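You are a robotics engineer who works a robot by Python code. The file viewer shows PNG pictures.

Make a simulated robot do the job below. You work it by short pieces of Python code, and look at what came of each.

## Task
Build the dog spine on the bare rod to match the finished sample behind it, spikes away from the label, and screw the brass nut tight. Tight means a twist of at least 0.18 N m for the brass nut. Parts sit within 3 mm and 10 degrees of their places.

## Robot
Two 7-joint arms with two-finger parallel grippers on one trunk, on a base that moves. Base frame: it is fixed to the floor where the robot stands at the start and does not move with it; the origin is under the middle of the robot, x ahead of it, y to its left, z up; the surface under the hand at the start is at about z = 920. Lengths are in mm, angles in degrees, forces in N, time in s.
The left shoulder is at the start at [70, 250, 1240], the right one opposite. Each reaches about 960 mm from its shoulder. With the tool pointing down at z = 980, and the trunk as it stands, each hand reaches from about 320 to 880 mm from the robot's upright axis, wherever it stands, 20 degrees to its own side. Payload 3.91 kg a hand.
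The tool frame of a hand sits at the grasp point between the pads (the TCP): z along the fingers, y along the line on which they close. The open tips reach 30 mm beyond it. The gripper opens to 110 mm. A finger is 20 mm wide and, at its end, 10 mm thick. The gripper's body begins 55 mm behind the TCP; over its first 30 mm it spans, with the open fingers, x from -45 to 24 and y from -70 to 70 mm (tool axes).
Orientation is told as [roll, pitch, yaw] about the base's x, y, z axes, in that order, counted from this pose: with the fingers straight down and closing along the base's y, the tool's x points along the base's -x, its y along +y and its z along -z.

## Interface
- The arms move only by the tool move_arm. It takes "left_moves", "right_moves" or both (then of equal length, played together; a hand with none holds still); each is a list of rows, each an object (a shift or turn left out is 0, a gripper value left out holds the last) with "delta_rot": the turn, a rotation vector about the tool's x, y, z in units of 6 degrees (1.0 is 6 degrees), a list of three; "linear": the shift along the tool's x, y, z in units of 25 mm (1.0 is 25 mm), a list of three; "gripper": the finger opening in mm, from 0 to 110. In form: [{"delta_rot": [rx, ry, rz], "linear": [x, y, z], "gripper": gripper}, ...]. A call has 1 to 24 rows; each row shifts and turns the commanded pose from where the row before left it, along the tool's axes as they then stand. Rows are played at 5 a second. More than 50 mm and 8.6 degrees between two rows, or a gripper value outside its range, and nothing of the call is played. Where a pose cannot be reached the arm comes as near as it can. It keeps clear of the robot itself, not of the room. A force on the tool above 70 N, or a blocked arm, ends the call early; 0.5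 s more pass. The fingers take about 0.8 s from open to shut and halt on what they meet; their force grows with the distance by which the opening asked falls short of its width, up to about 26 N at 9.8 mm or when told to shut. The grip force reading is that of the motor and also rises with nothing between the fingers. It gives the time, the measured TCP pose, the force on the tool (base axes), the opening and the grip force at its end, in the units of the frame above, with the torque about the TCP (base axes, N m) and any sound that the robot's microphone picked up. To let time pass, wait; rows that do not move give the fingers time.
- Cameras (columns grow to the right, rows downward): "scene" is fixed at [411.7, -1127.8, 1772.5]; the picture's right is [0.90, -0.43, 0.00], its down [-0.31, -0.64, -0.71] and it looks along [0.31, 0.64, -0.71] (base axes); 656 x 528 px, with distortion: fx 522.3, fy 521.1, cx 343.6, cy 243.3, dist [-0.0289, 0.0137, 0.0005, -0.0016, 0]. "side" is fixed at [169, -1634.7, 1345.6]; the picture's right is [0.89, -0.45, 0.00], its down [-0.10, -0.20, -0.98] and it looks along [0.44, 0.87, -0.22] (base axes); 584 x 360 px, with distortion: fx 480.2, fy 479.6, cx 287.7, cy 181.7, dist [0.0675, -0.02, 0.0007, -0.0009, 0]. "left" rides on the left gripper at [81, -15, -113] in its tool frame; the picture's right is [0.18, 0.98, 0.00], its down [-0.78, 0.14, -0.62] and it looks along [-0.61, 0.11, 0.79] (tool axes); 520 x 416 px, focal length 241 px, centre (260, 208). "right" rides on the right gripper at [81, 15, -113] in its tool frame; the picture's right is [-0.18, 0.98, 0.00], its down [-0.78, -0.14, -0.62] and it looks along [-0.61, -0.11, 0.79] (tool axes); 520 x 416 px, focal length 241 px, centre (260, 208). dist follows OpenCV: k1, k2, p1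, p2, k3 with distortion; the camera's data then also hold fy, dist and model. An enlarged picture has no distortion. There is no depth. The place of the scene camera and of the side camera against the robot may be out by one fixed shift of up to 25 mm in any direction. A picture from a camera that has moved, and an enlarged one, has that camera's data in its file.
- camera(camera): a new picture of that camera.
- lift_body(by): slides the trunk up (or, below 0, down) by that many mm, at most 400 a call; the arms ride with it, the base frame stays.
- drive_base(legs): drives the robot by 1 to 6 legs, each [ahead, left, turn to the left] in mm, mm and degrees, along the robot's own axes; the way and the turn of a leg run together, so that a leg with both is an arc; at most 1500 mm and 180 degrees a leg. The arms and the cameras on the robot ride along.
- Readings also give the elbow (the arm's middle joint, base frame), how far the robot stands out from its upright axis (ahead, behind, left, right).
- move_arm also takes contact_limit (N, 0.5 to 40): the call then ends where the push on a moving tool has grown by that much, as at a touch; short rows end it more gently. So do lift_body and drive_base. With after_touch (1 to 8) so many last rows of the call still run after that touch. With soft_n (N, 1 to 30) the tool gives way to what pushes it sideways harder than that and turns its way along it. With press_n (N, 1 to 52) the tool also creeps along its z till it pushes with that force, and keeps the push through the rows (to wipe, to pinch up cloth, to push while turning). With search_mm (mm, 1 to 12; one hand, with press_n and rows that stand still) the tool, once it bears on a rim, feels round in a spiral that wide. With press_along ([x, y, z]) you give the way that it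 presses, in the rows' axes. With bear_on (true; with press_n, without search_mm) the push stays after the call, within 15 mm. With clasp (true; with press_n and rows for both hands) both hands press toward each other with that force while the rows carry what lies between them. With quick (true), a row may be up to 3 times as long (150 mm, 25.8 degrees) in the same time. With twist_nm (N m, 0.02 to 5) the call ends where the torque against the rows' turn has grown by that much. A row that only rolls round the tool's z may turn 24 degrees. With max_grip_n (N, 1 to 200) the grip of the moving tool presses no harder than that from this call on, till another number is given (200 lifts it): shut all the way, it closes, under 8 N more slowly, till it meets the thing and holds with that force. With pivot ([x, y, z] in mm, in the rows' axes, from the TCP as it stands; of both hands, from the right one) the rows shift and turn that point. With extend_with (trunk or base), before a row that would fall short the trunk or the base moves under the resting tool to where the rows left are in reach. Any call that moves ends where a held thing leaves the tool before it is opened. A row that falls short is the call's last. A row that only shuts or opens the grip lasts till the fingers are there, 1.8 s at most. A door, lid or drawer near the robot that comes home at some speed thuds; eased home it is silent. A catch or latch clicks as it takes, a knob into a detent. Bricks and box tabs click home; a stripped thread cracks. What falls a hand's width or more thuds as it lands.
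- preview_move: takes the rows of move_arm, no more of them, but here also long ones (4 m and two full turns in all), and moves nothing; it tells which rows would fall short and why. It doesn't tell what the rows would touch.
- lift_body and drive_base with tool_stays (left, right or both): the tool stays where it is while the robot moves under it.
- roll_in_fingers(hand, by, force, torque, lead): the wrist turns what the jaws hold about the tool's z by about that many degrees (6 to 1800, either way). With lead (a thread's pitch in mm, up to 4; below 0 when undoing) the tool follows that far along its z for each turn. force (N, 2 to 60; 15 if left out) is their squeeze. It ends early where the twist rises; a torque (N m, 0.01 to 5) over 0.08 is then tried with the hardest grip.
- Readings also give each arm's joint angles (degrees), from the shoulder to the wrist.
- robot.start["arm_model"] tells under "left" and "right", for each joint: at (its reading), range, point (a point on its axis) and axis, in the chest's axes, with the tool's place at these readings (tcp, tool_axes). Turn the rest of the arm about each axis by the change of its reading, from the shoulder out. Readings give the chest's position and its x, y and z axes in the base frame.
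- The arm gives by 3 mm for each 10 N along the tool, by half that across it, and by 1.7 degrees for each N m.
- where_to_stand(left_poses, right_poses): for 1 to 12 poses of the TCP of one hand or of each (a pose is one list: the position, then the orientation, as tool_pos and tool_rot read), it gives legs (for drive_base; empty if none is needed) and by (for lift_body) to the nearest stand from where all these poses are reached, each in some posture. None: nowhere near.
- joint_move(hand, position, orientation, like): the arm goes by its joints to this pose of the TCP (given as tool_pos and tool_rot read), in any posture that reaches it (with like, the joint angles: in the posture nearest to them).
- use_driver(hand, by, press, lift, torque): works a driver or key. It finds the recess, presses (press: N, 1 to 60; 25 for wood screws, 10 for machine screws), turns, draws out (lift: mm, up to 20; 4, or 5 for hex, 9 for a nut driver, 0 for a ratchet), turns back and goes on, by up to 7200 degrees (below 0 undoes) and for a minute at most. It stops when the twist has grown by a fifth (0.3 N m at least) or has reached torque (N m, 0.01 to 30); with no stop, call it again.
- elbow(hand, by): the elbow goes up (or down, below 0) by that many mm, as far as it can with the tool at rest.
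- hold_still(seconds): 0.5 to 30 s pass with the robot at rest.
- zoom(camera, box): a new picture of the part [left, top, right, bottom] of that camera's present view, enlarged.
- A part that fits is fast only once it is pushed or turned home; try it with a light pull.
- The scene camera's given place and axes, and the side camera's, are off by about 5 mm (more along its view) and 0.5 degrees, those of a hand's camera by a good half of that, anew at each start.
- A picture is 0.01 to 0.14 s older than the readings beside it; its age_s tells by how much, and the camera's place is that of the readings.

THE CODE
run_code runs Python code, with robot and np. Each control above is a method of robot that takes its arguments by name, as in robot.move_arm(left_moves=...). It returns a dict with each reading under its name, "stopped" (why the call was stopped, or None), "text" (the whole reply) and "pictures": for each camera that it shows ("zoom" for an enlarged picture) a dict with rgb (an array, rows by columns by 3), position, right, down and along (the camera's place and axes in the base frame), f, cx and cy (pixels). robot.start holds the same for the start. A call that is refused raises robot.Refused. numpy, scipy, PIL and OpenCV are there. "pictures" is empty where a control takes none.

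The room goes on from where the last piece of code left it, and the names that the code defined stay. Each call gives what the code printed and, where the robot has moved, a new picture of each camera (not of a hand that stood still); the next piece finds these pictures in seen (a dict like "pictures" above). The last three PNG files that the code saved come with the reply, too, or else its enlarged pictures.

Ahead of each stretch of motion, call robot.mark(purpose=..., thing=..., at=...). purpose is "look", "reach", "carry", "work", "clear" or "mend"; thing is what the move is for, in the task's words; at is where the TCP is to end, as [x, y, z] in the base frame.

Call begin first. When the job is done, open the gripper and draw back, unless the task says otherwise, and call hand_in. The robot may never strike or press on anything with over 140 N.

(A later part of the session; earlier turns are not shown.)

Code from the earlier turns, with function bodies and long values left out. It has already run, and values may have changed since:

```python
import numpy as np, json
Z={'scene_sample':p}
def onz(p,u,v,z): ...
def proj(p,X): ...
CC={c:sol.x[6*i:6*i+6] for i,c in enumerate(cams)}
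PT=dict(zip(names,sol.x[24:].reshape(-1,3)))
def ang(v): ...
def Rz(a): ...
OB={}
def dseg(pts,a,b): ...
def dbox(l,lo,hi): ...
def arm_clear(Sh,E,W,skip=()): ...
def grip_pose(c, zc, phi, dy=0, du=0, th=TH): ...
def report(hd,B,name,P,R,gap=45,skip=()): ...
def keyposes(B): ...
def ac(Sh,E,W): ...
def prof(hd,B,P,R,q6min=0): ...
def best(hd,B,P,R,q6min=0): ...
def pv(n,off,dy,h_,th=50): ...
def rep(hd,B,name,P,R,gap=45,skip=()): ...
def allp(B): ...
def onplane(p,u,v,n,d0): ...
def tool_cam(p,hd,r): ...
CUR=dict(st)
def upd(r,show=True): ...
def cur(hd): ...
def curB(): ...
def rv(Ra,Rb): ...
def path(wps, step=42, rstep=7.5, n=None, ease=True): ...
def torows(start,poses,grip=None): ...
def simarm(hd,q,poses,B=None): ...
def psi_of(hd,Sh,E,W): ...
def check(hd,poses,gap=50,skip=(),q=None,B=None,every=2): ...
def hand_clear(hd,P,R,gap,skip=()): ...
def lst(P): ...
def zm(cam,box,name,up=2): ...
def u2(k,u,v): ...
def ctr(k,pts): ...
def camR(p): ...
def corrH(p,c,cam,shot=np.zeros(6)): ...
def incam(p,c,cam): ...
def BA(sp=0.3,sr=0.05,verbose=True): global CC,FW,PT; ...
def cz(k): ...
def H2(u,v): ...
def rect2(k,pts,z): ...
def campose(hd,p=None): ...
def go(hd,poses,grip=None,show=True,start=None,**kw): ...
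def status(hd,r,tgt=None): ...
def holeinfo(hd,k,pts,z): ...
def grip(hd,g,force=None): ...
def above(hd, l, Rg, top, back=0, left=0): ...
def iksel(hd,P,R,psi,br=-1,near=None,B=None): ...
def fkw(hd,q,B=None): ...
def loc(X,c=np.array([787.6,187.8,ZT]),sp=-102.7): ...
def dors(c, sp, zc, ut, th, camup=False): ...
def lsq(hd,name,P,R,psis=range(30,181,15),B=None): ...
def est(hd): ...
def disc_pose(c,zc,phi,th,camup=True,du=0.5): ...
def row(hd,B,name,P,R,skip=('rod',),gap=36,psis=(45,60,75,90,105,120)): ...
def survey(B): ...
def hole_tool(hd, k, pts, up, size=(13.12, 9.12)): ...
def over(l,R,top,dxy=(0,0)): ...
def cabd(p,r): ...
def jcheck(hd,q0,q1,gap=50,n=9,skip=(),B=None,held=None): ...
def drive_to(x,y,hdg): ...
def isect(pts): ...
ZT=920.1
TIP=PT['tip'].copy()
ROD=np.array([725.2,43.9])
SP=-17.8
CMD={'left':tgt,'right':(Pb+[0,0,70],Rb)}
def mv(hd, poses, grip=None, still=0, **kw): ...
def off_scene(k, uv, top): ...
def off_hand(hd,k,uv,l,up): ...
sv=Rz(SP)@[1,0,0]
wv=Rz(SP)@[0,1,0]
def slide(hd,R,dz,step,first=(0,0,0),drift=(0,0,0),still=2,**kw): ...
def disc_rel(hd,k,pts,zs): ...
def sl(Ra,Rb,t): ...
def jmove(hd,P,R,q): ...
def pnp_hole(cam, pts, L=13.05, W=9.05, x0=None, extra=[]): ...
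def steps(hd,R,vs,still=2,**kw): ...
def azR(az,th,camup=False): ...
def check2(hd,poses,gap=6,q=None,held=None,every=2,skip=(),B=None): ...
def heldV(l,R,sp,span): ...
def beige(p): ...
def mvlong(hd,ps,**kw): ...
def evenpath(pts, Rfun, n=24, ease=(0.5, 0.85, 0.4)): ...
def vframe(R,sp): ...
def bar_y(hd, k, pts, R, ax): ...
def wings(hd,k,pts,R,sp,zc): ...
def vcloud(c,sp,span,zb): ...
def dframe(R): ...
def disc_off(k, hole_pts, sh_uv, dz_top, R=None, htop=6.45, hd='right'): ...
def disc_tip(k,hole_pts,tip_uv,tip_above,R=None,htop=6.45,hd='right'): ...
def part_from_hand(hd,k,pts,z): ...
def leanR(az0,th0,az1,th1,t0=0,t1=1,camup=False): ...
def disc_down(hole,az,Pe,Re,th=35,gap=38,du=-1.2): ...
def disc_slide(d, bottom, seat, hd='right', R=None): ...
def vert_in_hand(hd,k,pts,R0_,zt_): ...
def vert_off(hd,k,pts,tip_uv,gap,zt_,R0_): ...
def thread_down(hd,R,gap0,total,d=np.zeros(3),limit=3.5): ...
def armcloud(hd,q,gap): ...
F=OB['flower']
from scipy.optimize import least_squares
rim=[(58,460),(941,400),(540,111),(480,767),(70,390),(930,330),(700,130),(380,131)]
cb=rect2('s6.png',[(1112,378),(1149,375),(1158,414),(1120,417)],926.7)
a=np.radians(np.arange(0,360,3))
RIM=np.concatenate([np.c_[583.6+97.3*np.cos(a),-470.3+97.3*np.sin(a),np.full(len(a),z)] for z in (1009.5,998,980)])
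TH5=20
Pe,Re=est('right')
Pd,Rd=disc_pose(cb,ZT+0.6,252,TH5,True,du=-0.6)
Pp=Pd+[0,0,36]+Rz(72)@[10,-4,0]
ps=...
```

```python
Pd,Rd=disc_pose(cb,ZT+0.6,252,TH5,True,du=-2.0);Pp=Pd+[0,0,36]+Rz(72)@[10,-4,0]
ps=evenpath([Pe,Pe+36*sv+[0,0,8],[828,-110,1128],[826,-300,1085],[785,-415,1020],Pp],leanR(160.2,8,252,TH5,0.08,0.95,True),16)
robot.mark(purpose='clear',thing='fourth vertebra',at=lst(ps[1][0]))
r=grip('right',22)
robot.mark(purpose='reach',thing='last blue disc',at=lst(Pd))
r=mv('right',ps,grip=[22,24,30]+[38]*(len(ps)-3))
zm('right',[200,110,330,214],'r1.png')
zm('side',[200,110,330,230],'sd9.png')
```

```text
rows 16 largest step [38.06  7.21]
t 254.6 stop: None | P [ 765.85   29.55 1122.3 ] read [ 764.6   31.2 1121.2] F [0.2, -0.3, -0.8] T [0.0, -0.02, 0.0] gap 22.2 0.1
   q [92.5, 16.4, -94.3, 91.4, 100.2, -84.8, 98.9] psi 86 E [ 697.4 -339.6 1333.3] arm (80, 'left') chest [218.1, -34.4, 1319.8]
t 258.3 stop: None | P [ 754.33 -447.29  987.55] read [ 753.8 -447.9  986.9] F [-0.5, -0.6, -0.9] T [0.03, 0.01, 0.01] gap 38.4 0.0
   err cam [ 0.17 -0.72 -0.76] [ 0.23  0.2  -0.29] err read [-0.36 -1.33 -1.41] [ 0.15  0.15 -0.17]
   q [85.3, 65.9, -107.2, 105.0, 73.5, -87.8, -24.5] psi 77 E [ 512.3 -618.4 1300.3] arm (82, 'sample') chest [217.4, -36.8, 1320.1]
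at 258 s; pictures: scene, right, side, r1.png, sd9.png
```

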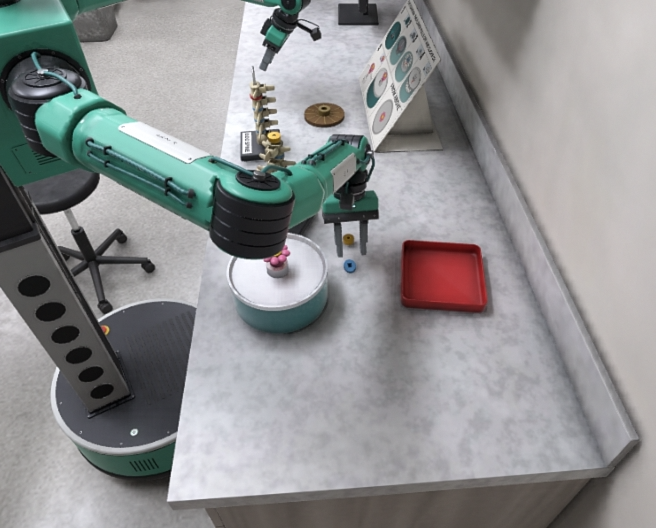

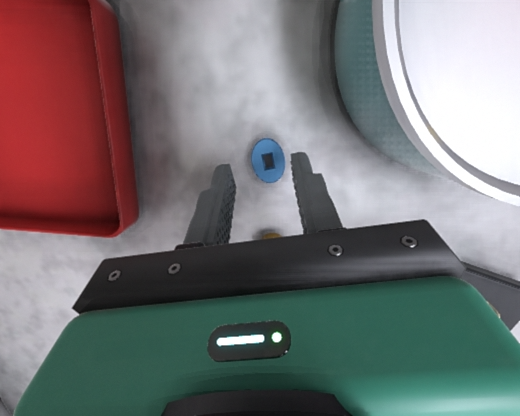

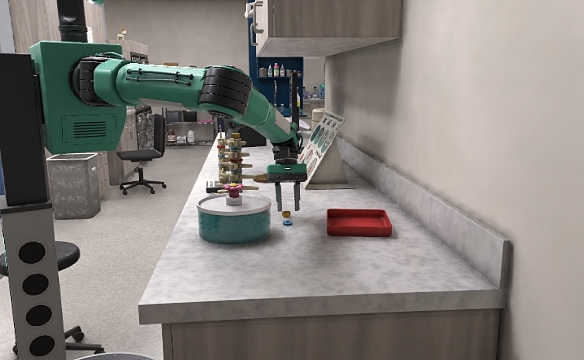

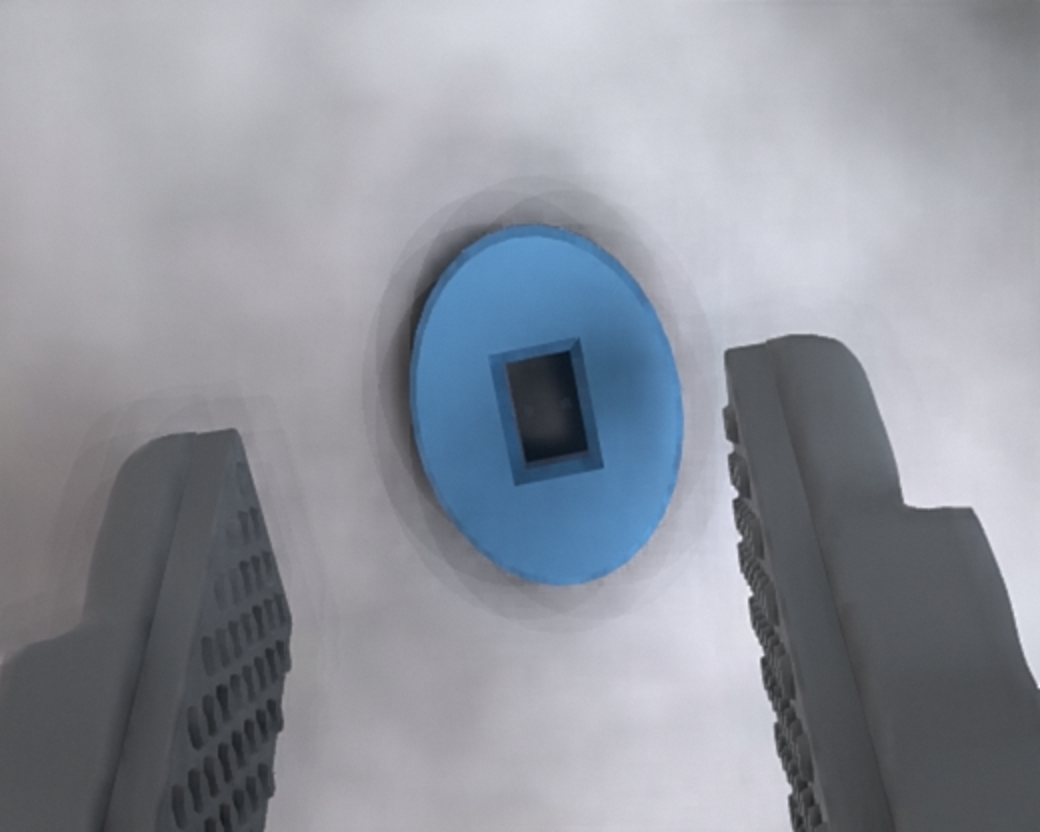

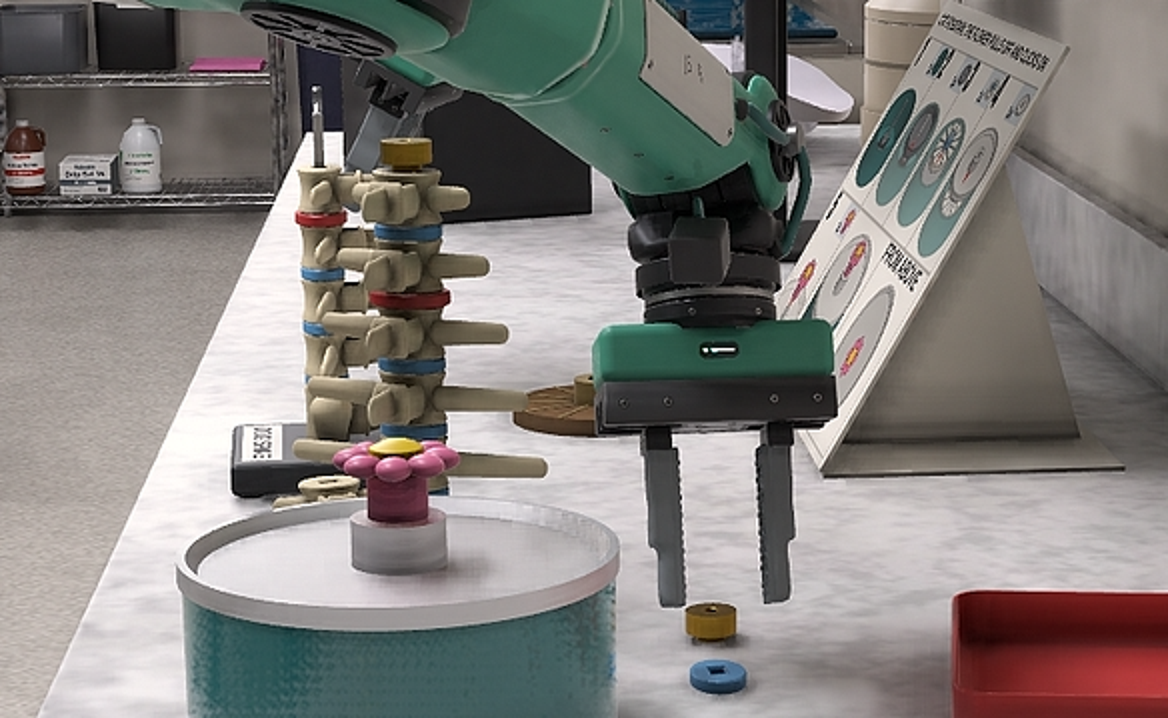

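```python
pts=[(489,355),(580,338),(604,468),(515,486)]
hole,Pe,Re=part_from_hand('right','r1.png',pts,926.7)
f=hole_tool('right','r1.png',pts,Re.T@[0,0,1]);c,a,b=f(926.7-Pe[2]);az=(ang(-Re@b)%360+(ang(Re@a)+90)%360)/2;print(az)
if np.linalg.norm(hole[:2]-cb[:2])<2.5 and abs(az-252)<4:
    CMD['right']=(Pe,Re);Pd,Rd=disc_pose(hole,ZT+0.6,az,TH5,True,du=-2.0)
    ps=[(Pe+(Pd-Pe)*np.array([a_,a_,b_]),sl(Re,Rd,a_)) for a_,b_ in((0.45,0.3),(0.85,0.6),(1,0.86))]+[(Pd+[0,0,z],Rd) for z in (2.5,1,0,-0.8,-1.6,-2.4,-3.2)]
    r=mv('right',ps,grip=38,contact_limit=3)
    zm('right',[200,125,330,229],'r2.png');zm('side',[250,185,347,245],'sd9.png')
```

```text
hole [ 746.48 -457.87  926.7 ] size 9.11 13.11 dirs 163.7 73.9
253.80884833529706
t 261.4 stop: stopped in row 10 (right hand): the force on the tool changed by as much as was asked; the commanded pose now lies on the row's line, as far along as the tool got | P [ 748.51 -454.27  952.75] read [ 747.1 -454.9  952.4] F [-0.9, 1.3, 1.2] T [0.02, 0.03, 0.0] gap 38.3 0.1
   err cam [1.23 0.85 3.64] [ 0.03 -0.27  0.15] err read [-0.18  0.22  3.29] [-0.01 -0.39  0.33]
   q [81.6, 65.8, -108.2, 104.1, 69.9, -83.5, -25.4] psi 76 E [ 509.5 -619.2 1284.4] arm (69, 'sample') chest [217.2, -36.7, 1320.0]
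    stopped in row 10 (right hand): the force on the tool changed by as much as was asked; the commanded pose now lies on the row's line, as far along as the tool got
!!! commanded pose is no longer known
at 261 s; pictures: scene, right, side, r2.png, sd9.png
```

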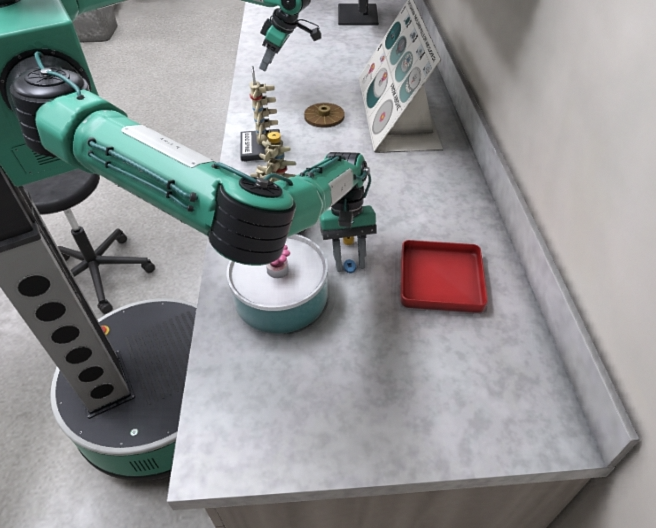

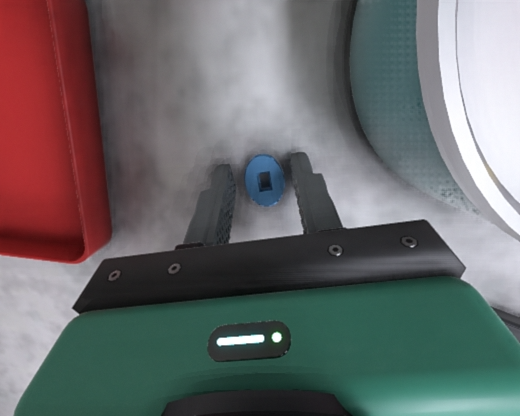

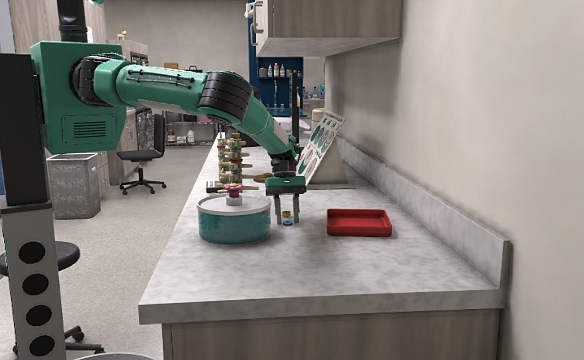

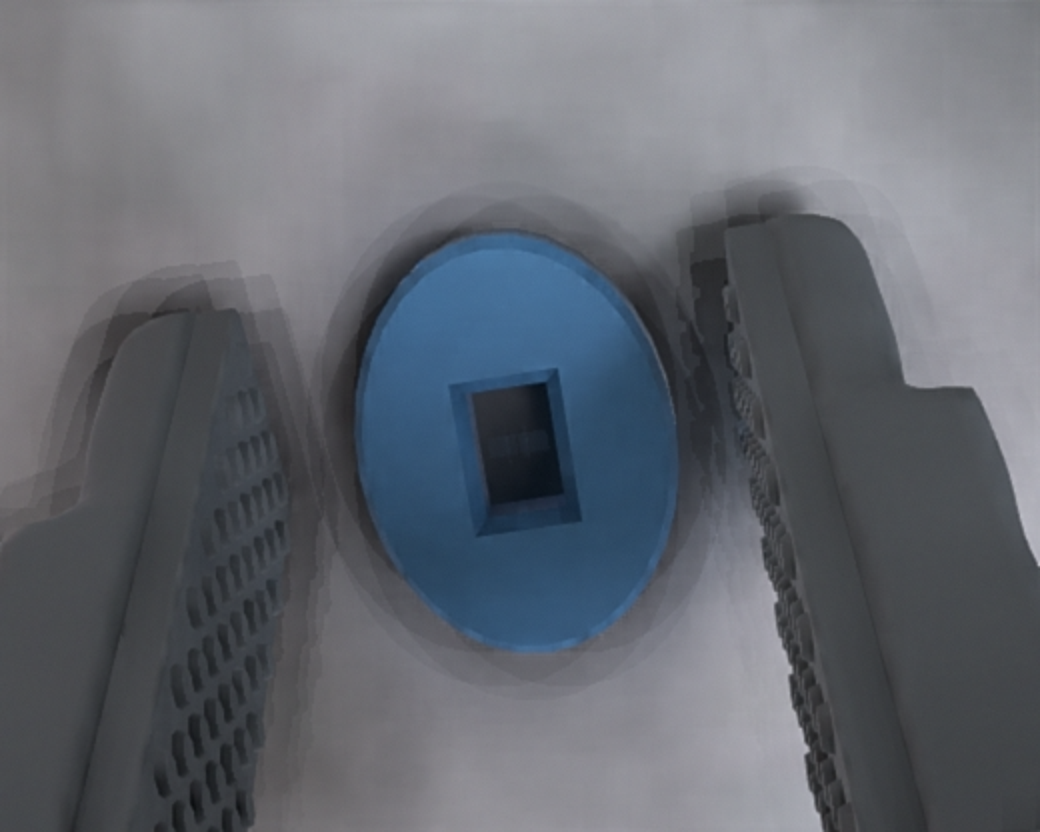

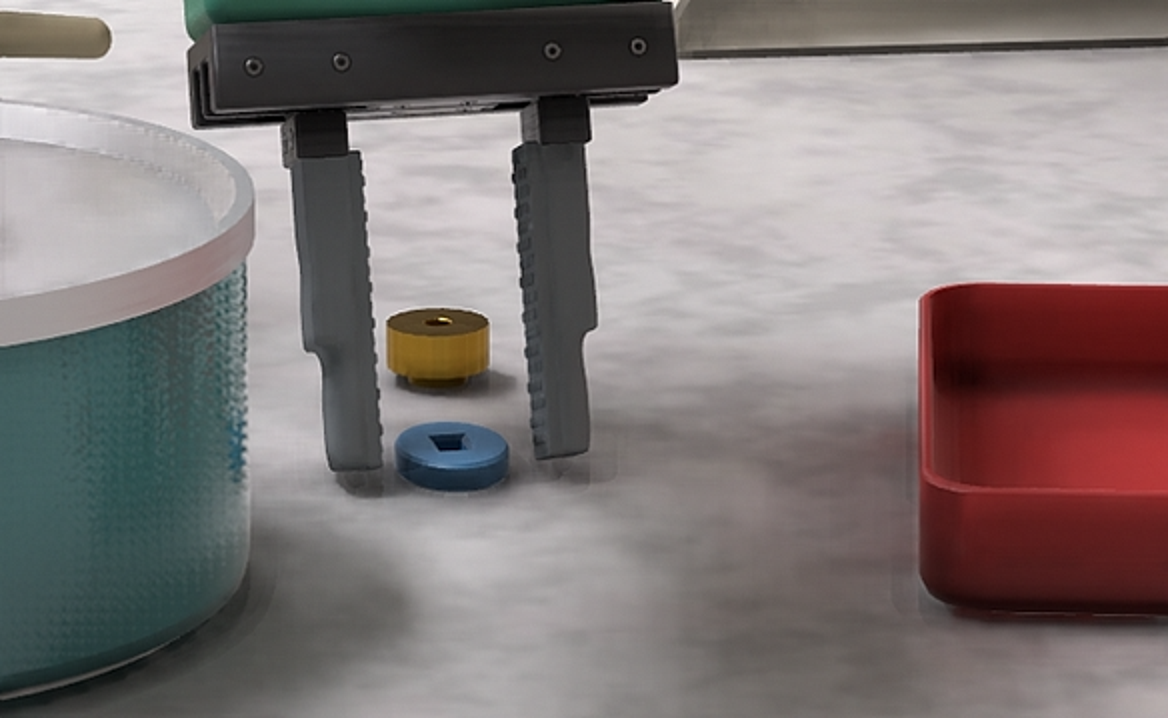

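```python
f,Pe,Re=disc_rel('right','r2.png',[(450,386),(557,367),(582,520),(475,538)],[925.7,926.7,927.7])
```

```text
925.7 tool [-5.84  0.62 26.43] ahead of corner 2.69 top above corner 4.77 size 9.21 13.28 yaw 1.3 0.1
926.7 tool [-5.3   0.7  25.56] ahead of corner 2.9 top above corner 5.77 size 9.15 13.19 yaw 1.3 0.1
927.7 tool [-4.76  0.77 24.69] ahead of corner 3.11 top above corner 6.77 size 9.09 13.11 yaw 1.3 0.1
at 261 s; pictures: none, as the robot has not moved
```

```python
r=grip('right',0,20)
zm('right',[220,145,307,215],'r3.png')
Pe,Re=est('right');CMD['right']=(Pe,Re)
R5=azR(252.2-0.5,TH5,True);l5=np.array([-5.05,0.0,25.15])
Pa,_=over(l5,R5,TIP[2]+6.6+11);Pb=Pa-36*wv+8*sv+[0,0,4];Pl,_=over(l5,R5,1112.8+6.6)
ps=evenpath([Pe,Pe+[8,4,40],[795,-380,1075],[800,-250,1160],[762,-90,1200],Pb,Pa],lambda t:sl(Re,R5,t),17)
q=check2('right',ps,27,every=1,held=([l5],[18]))
q=check2('right',path([(Pa,R5),(Pl,R5)],step=20),27,q=q,every=3,skip=('rod',))
```

```text
t 262.9 stop: None | P [ 748.25 -453.06  951.84] read [ 747.4 -453.   950.9] F [-0.1, -0.2, -0.3] T [-0.03, -0.02, 0.02] gap 25.5 17.0
   q [81.6, 65.8, -108.1, 104.1, 70.2, -83.7, -25.5] psi 76 E [ 509.5 -619.2 1284.4] arm (68, 'sample') chest [217.4, -36.8, 1320.0]
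rows 17 largest step [40.11  0.15]
0 [ 751. -452.  971.] hand (31, 'flower') arm (74, 'sample') cab 273 W psi 76 [  83   66 -107  104   72  -85  -27] err 0.0 part 42 nut
1 [ 762. -443. 1008.] hand (49, 'flower') arm (86, 'sample') cab 234 W psi 78 [  86   65 -106  104   74  -89  -27] err 0.0 part 50 nut
2 [ 779. -421. 1037.] hand (69, 'flower') arm (96, 'sample') cab 196 W psi 80 [  88   63 -104  103   77  -93  -26] err 0.0 part 63 nut
3 [ 792. -394. 1063.] hand (69, 'sample') arm (107, 'sample') cab 161 W psi 82 [  90   59 -103  102   79  -96  -25] err 0.0 part 86 nut
4 [ 796. -364. 1089.] hand (64, 'sample') arm (114, 'sample') cab 128 W psi 83 [  92   56 -101  103   82  -99  -22] err 0.0 part 86 sample
5 [ 798. -332. 1114.] hand (65, 'sample') arm (123, 'sample') cab 100 W psi 84 [  94   53 -100  103   85 -102  -19] err 0.0 part 79 sample
6 [ 799. -299. 1136.] hand (67, 'sample') arm (133, 'sample') cab 77 W psi 84 [  95   49  -98  102   88 -104  -15] err 0.0 part 79 sample
7 [ 800. -263. 1155.] hand (70, 'sample') arm (142, 'sample') cab 59 W psi 85 [  96   44  -97  101   90 -106  -12] err 0.0 part 83 sample
8 [ 798. -226. 1169.] hand (84, 'sample') arm (150, 'sample') cab 45 W psi 85 [  97   40  -96  100   93 -107   -8] err 0.0 part 97 sample
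9 [ 791. -188. 1180.] hand (96, 'sample') arm (155, 'sample') cab 37 W psi 85 [  98   35  -95   99   95 -108   -4] err 0.0 part 109 sample
10 [ 781. -150. 1189.] hand (116, 'sample') arm (160, 'sample') cab 38 W psi 85 [  98   31  -94   99   97 -109    0] err 0.0 part 123 sample
11 [ 769. -113. 1197.] hand (121, 'rod') arm (162, 'left') cab 42 F psi 85 [  98   26  -93   98   99 -109    4] err 0.0 part 131 stack
12 [ 756.  -75. 1202.] hand (98, 'rod') arm (138, 'left') cab 50 F psi 85 [  99   22  -92   96  101 -110    8] err 0.0 part 100 stack
13 [ 738.  -39. 1206.] hand (76, 'rod') arm (122, 'left') cab 62 F psi 84 [  99   17  -92   96  103 -110   12] err 0.0 part 72 rod
14 [ 724.   -2. 1209.] hand (47, 'rod') arm (107, 'left') cab 61 E psi 84 [  99   12  -91   93  104 -109   15] err 0.0 part 36 rod
15 [ 724.   32. 1207.] hand (21, 'rod') arm (85, 'left') cab 48 E psi 84 [  99    7  -91   89  104 -109   15] err 0.0 part 7 rod
16 [ 726.   48. 1205.] hand (18, 'rod') arm (74, 'left') cab 47 E psi 84 [  99    5  -91   86  104 -109   15] err 0.0 part -1 rod
0 [ 726.   48. 1196.] hand (53, 'stack') arm (68, 'left') cab 49 E psi 84 [  98    5  -92   86  103 -109   15] err 0.0 
3 [ 726.   48. 1150.] hand (8, 'stack') arm (47, 'left') cab 64 E psi 84 [  95    5  -95   87  100 -105   15] err 0.0 
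4 [ 726.   48. 1145.] hand (3, 'stack') arm (46, 'left') cab 66 E psi 84 [  94    5  -95   87  100 -105   15] err 0.0
at 263 s; pictures: scene, right, side, r3.png
```

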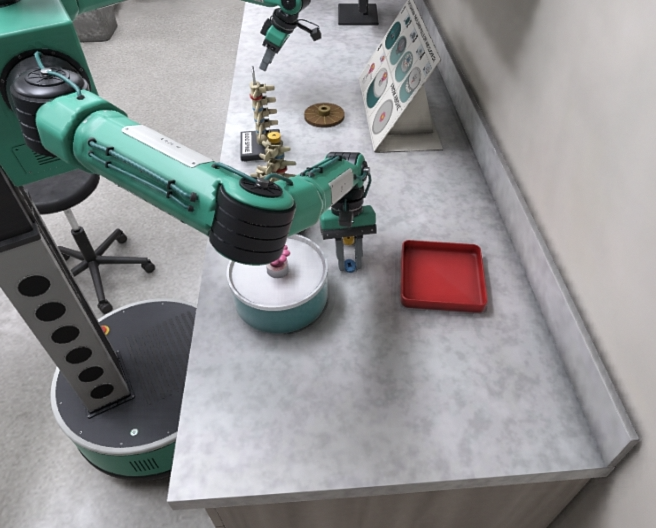

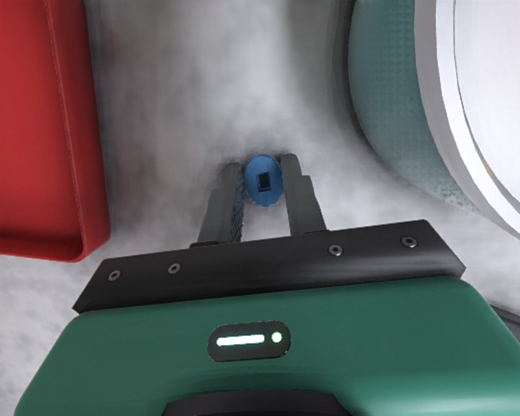

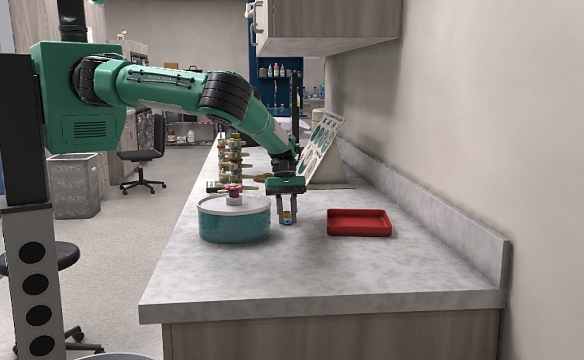

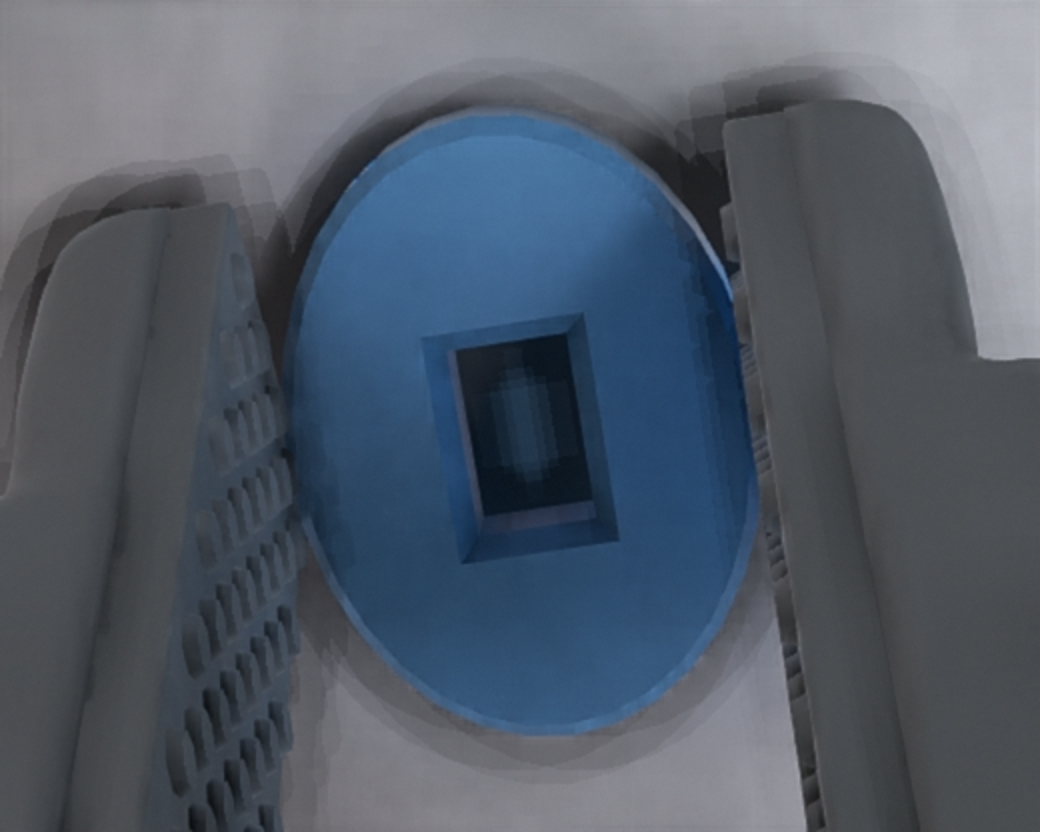

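```python
pv=robot.preview_move(right_moves=torows(CMD['right'],ps+[(Pl,R5)]));print(pv['text'])
```

```text
every row is in reach
at 263 s; pictures: scene, side
```

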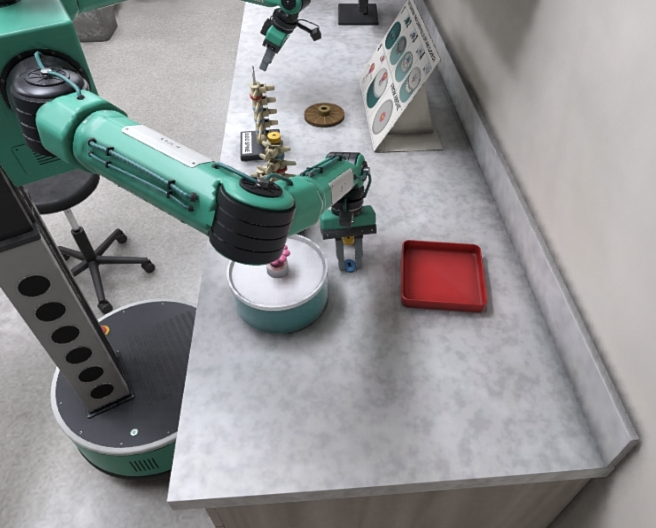

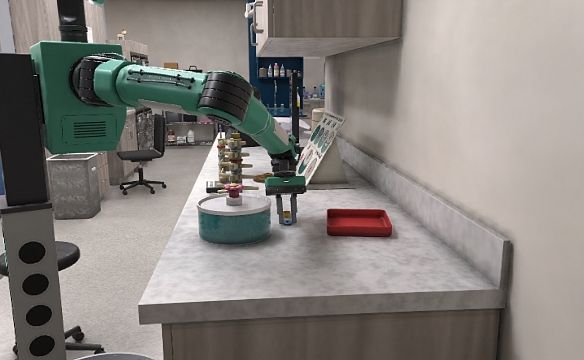

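```python
robot.mark(purpose='carry',thing='last blue disc',at=lst(Pl))
r=mv('right',ps)
zm('right',[220,145,307,215],'r3.png');zm('side',[205,105,245,135],'sd9.png')
```

```text
t 267.5 stop: None | P [ 727.26   47.71 1204.05] read [ 726.1   47.3 1204.7] F [-0.2, 0.9, -0.5] T [-0.01, 0.0, -0.06] gap 25.5 17.6
   err cam [ 0.84  0.15 -0.66] [-0.25 -0.16 -0.16] err read [-0.31 -0.26 -0.01] [-0.47 -0.14  0.  ]
   q [106.0, 4.2, -100.0, 86.8, 110.8, -102.2, 13.7] psi 72 E [ 687.6 -254.5 1428.6] arm (73, 'left') chest [218.5, -34.7, 1319.5]
at 268 s; pictures: scene, right, side, r3.png, sd9.png
```

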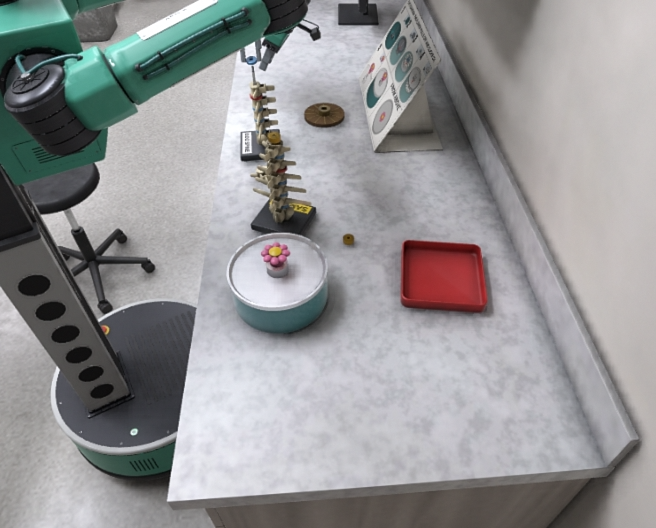

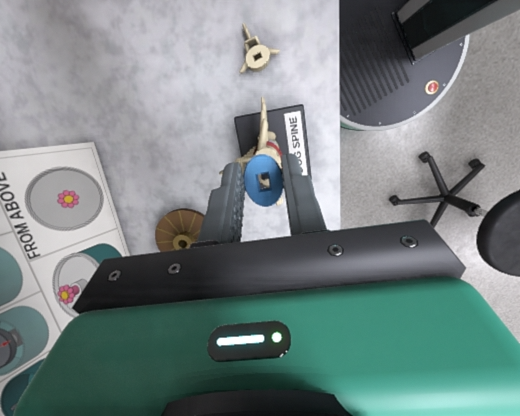

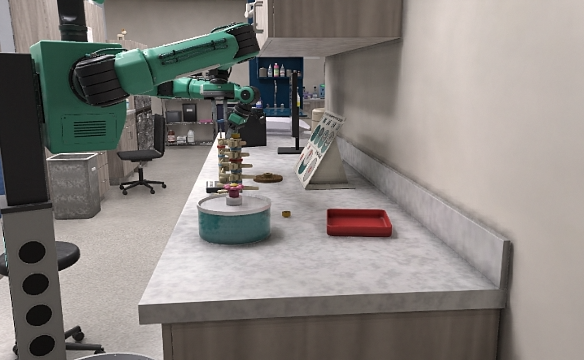

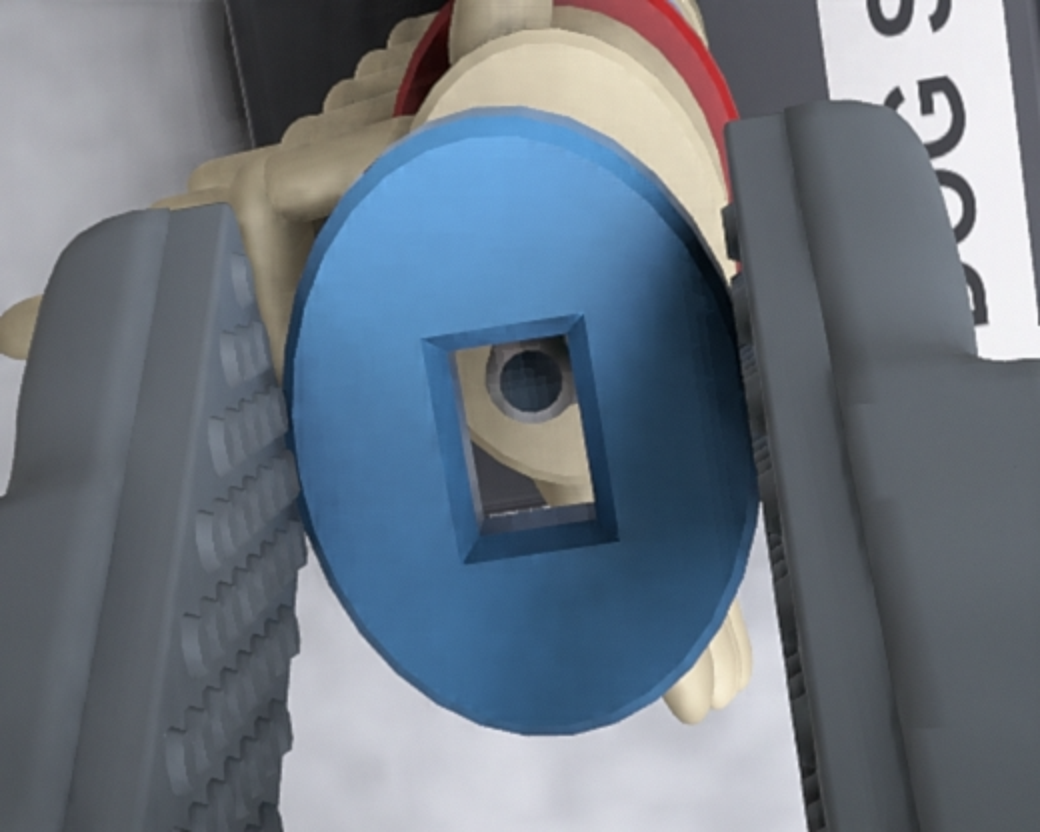

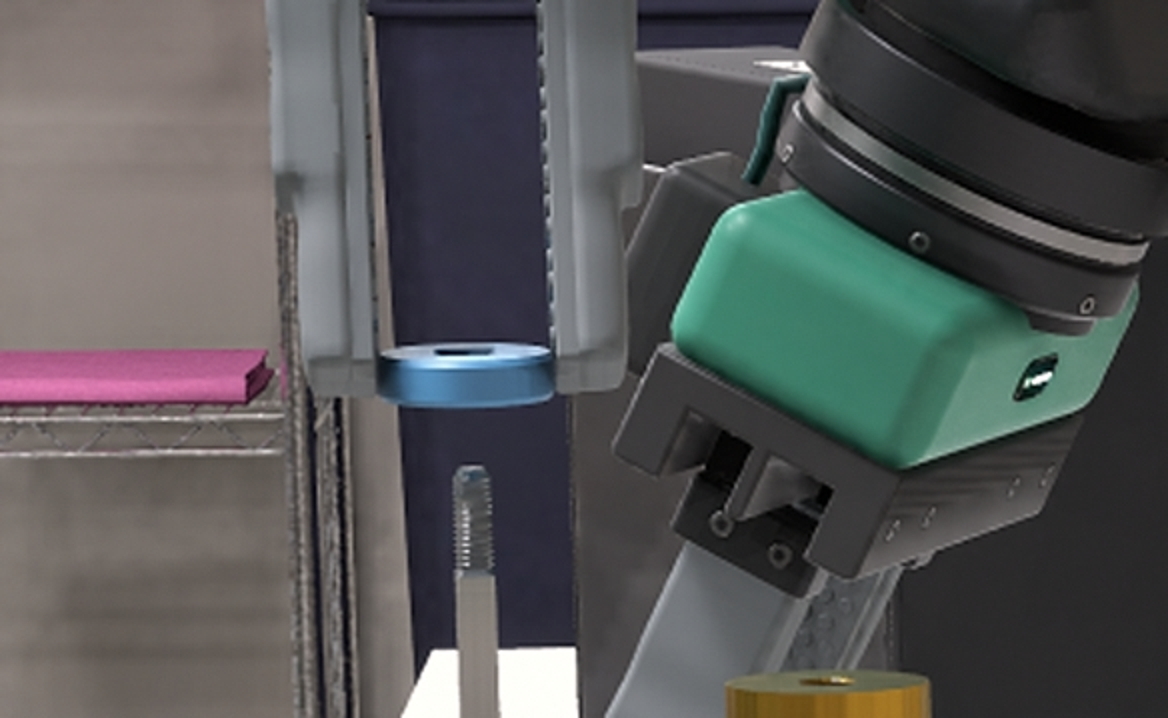

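```python
def top_off(hd,k,pts,tip_uv,dz_top,l):
    Pe,Re=est(hd);M=vframe(Re,SP);up=M.T@[0,0,1];c='L' if hd=='left' else 'R';cam=incam(Z[k],CC[c],c);zt_=l@up
    Hh=np.array([M@onplane(cam,*H2(u,v),up,zt_) for u,v in pts]);T=M@onplane(cam,*H2(*tip_uv),up,zt_-dz_top)
    print('hole',Hh.mean(0),'dirs',ang(Hh[1]-Hh[0]+Hh[2]-Hh[3]).round(2),ang(Hh[3]-Hh[0]+Hh[2]-Hh[1]).round(2),'rod-hole',(T-Hh.mean(0))[:2]);return (T-Hh.mean(0))[:2]
o=top_off('right','r3.png',[(422,339),(583,314),(620,540),(463,564)],(531,381),17.45,l5)
d=(0.5*o[0]+0.12)*sv+o[1]*wv
r=steps('right',R5,[d*0.6+[0,0,-4.3],d*0.4+[0,0,-3.3],[0,0,-1.4]],still=0)
zm('right',[220,145,307,215],'r3.png');zm('side',[205,105,245,135],'sd9.png')
```

```text
hole [ -0.08  -3.81 -25.34] dirs 179.7 89.97 rod-hole [ 0.3  -0.07]
t 268.4 stop: None | P [ 725.59   47.81 1193.53] read [ 726.1   47.9 1194.8] F [0.4, 0.0, -0.4] T [0.01, -0.03, 0.0] gap 25.5 17.3
   q [105.2, 4.1, -100.4, 86.9, 110.0, -101.6, 13.8] psi 73 E [ 693.5 -255.1 1421.9] arm (67, 'left') chest [218.5, -34.6, 1319.5]
at 268 s; pictures: scene, right, side, r3.png, sd9.png
```

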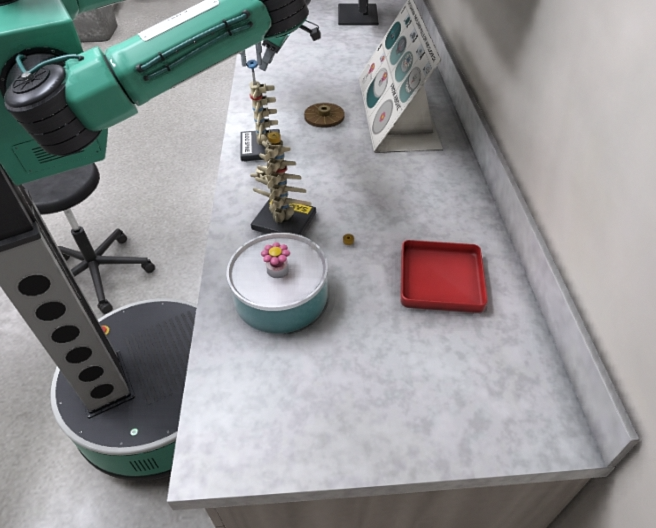

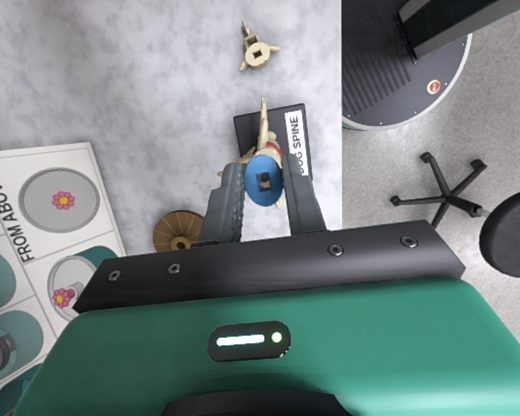

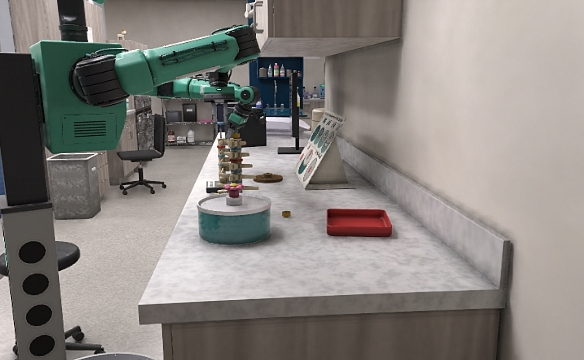

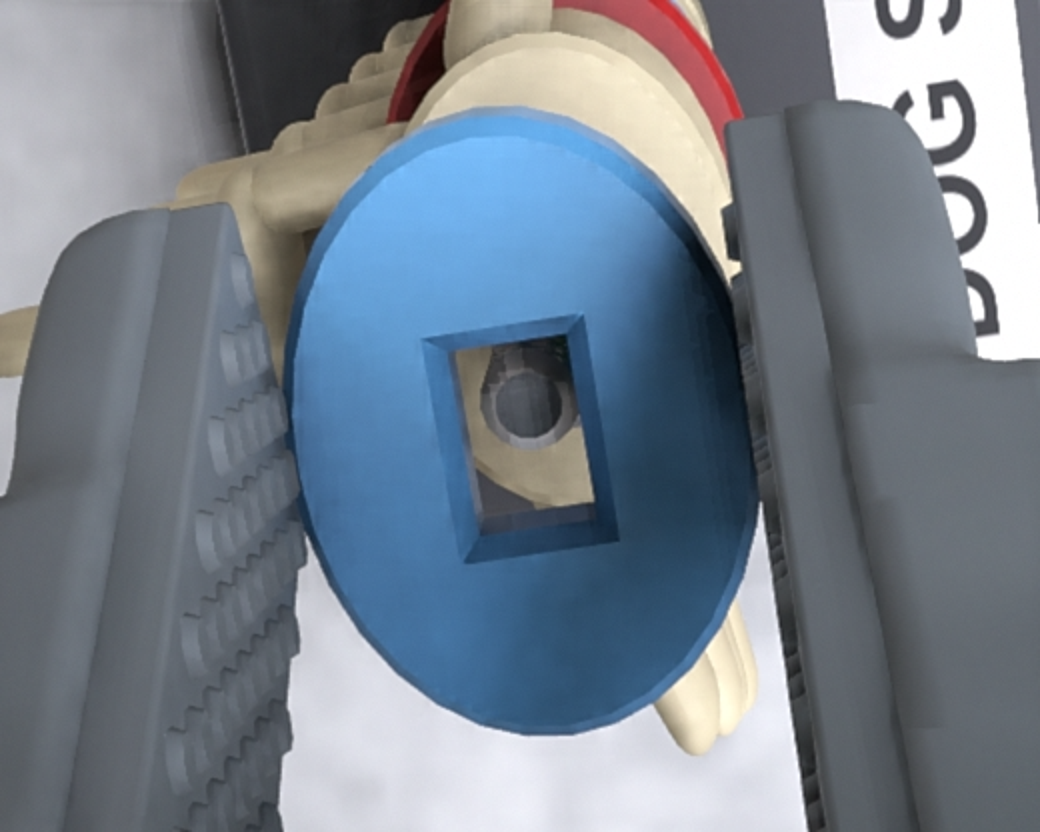

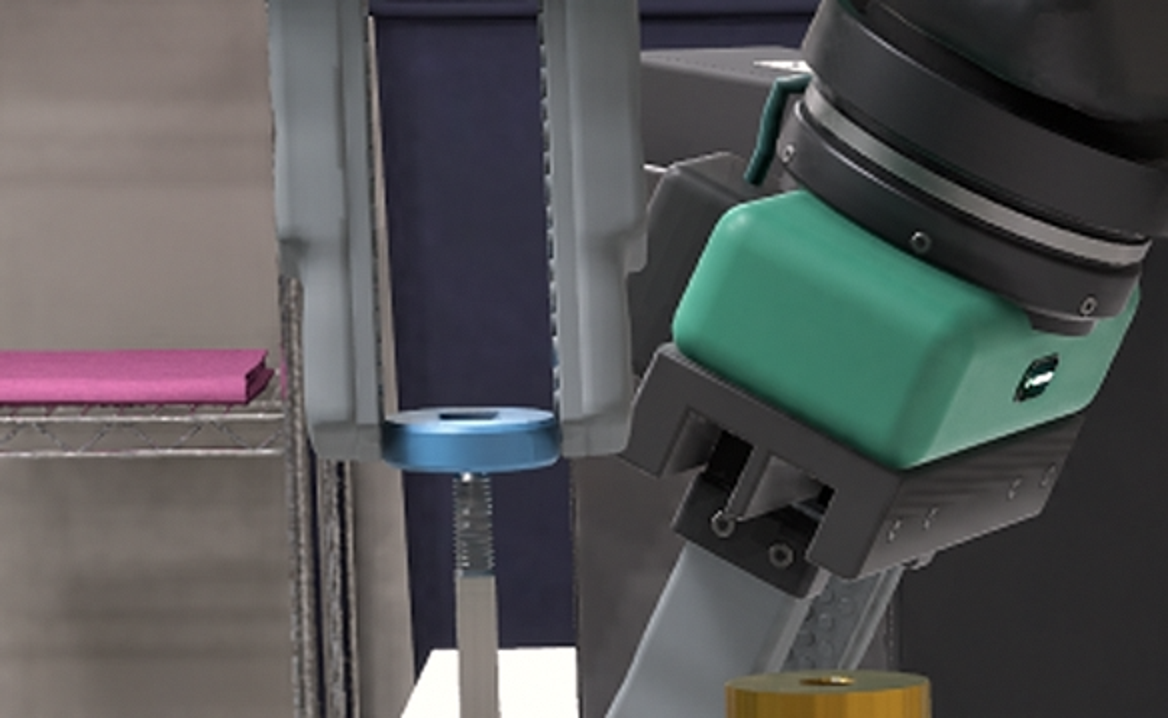

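```python
o=top_off('right','r3.png',[(422,339),(583,314),(620,540),(463,564)],(528,403),7.7,l5)
if np.abs(o).max()<1:
    r=thread_down('right',R5,1.1,TIP[2]+1.1-1113.0,0.6*o[0]*sv+o[1]*wv,limit=3.2)
    zm('right',[190,130,340,250],'r3.png');zm('side',[205,120,245,150],'sd9.png')
```

```text
hole [ -0.07  -3.82 -25.34] dirs 179.67 89.94 rod-hole [-0.07 -0.6 ]
[ 0.9  2.2  4.2  8.2 12.2 14.5 15.7 16.8 17.9 19.4 22.4 29.9 37.4 42.4 45.4 47.2 48.4 49.4 50.4 51.4 52.4]
t 273.2 stop: stopped in row 21 (right hand): the force on the tool changed by as much as was asked; the commanded pose now lies on the row's line, as far along as the tool got | P [ 728.22   47.38 1144.52] read [ 726.7   46.9 1145.8] F [0.1, -0.1, 0.6] T [0.01, 0.0, 0.01] gap 25.4 17.5
   q [101.0, 4.0, -102.5, 87.5, 106.3, -98.6, 14.5] psi 73 E [ 694.7 -253.3 1394.6] arm (44, 'left') chest [218.6, -34.6, 1319.4]
    stopped in row 21 (right hand): the force on the tool changed by as much as was asked; the commanded pose now lies on the row's line, as far along as the tool got
at 273 s; pictures: scene, right, side, r3.png, sd9.png
```

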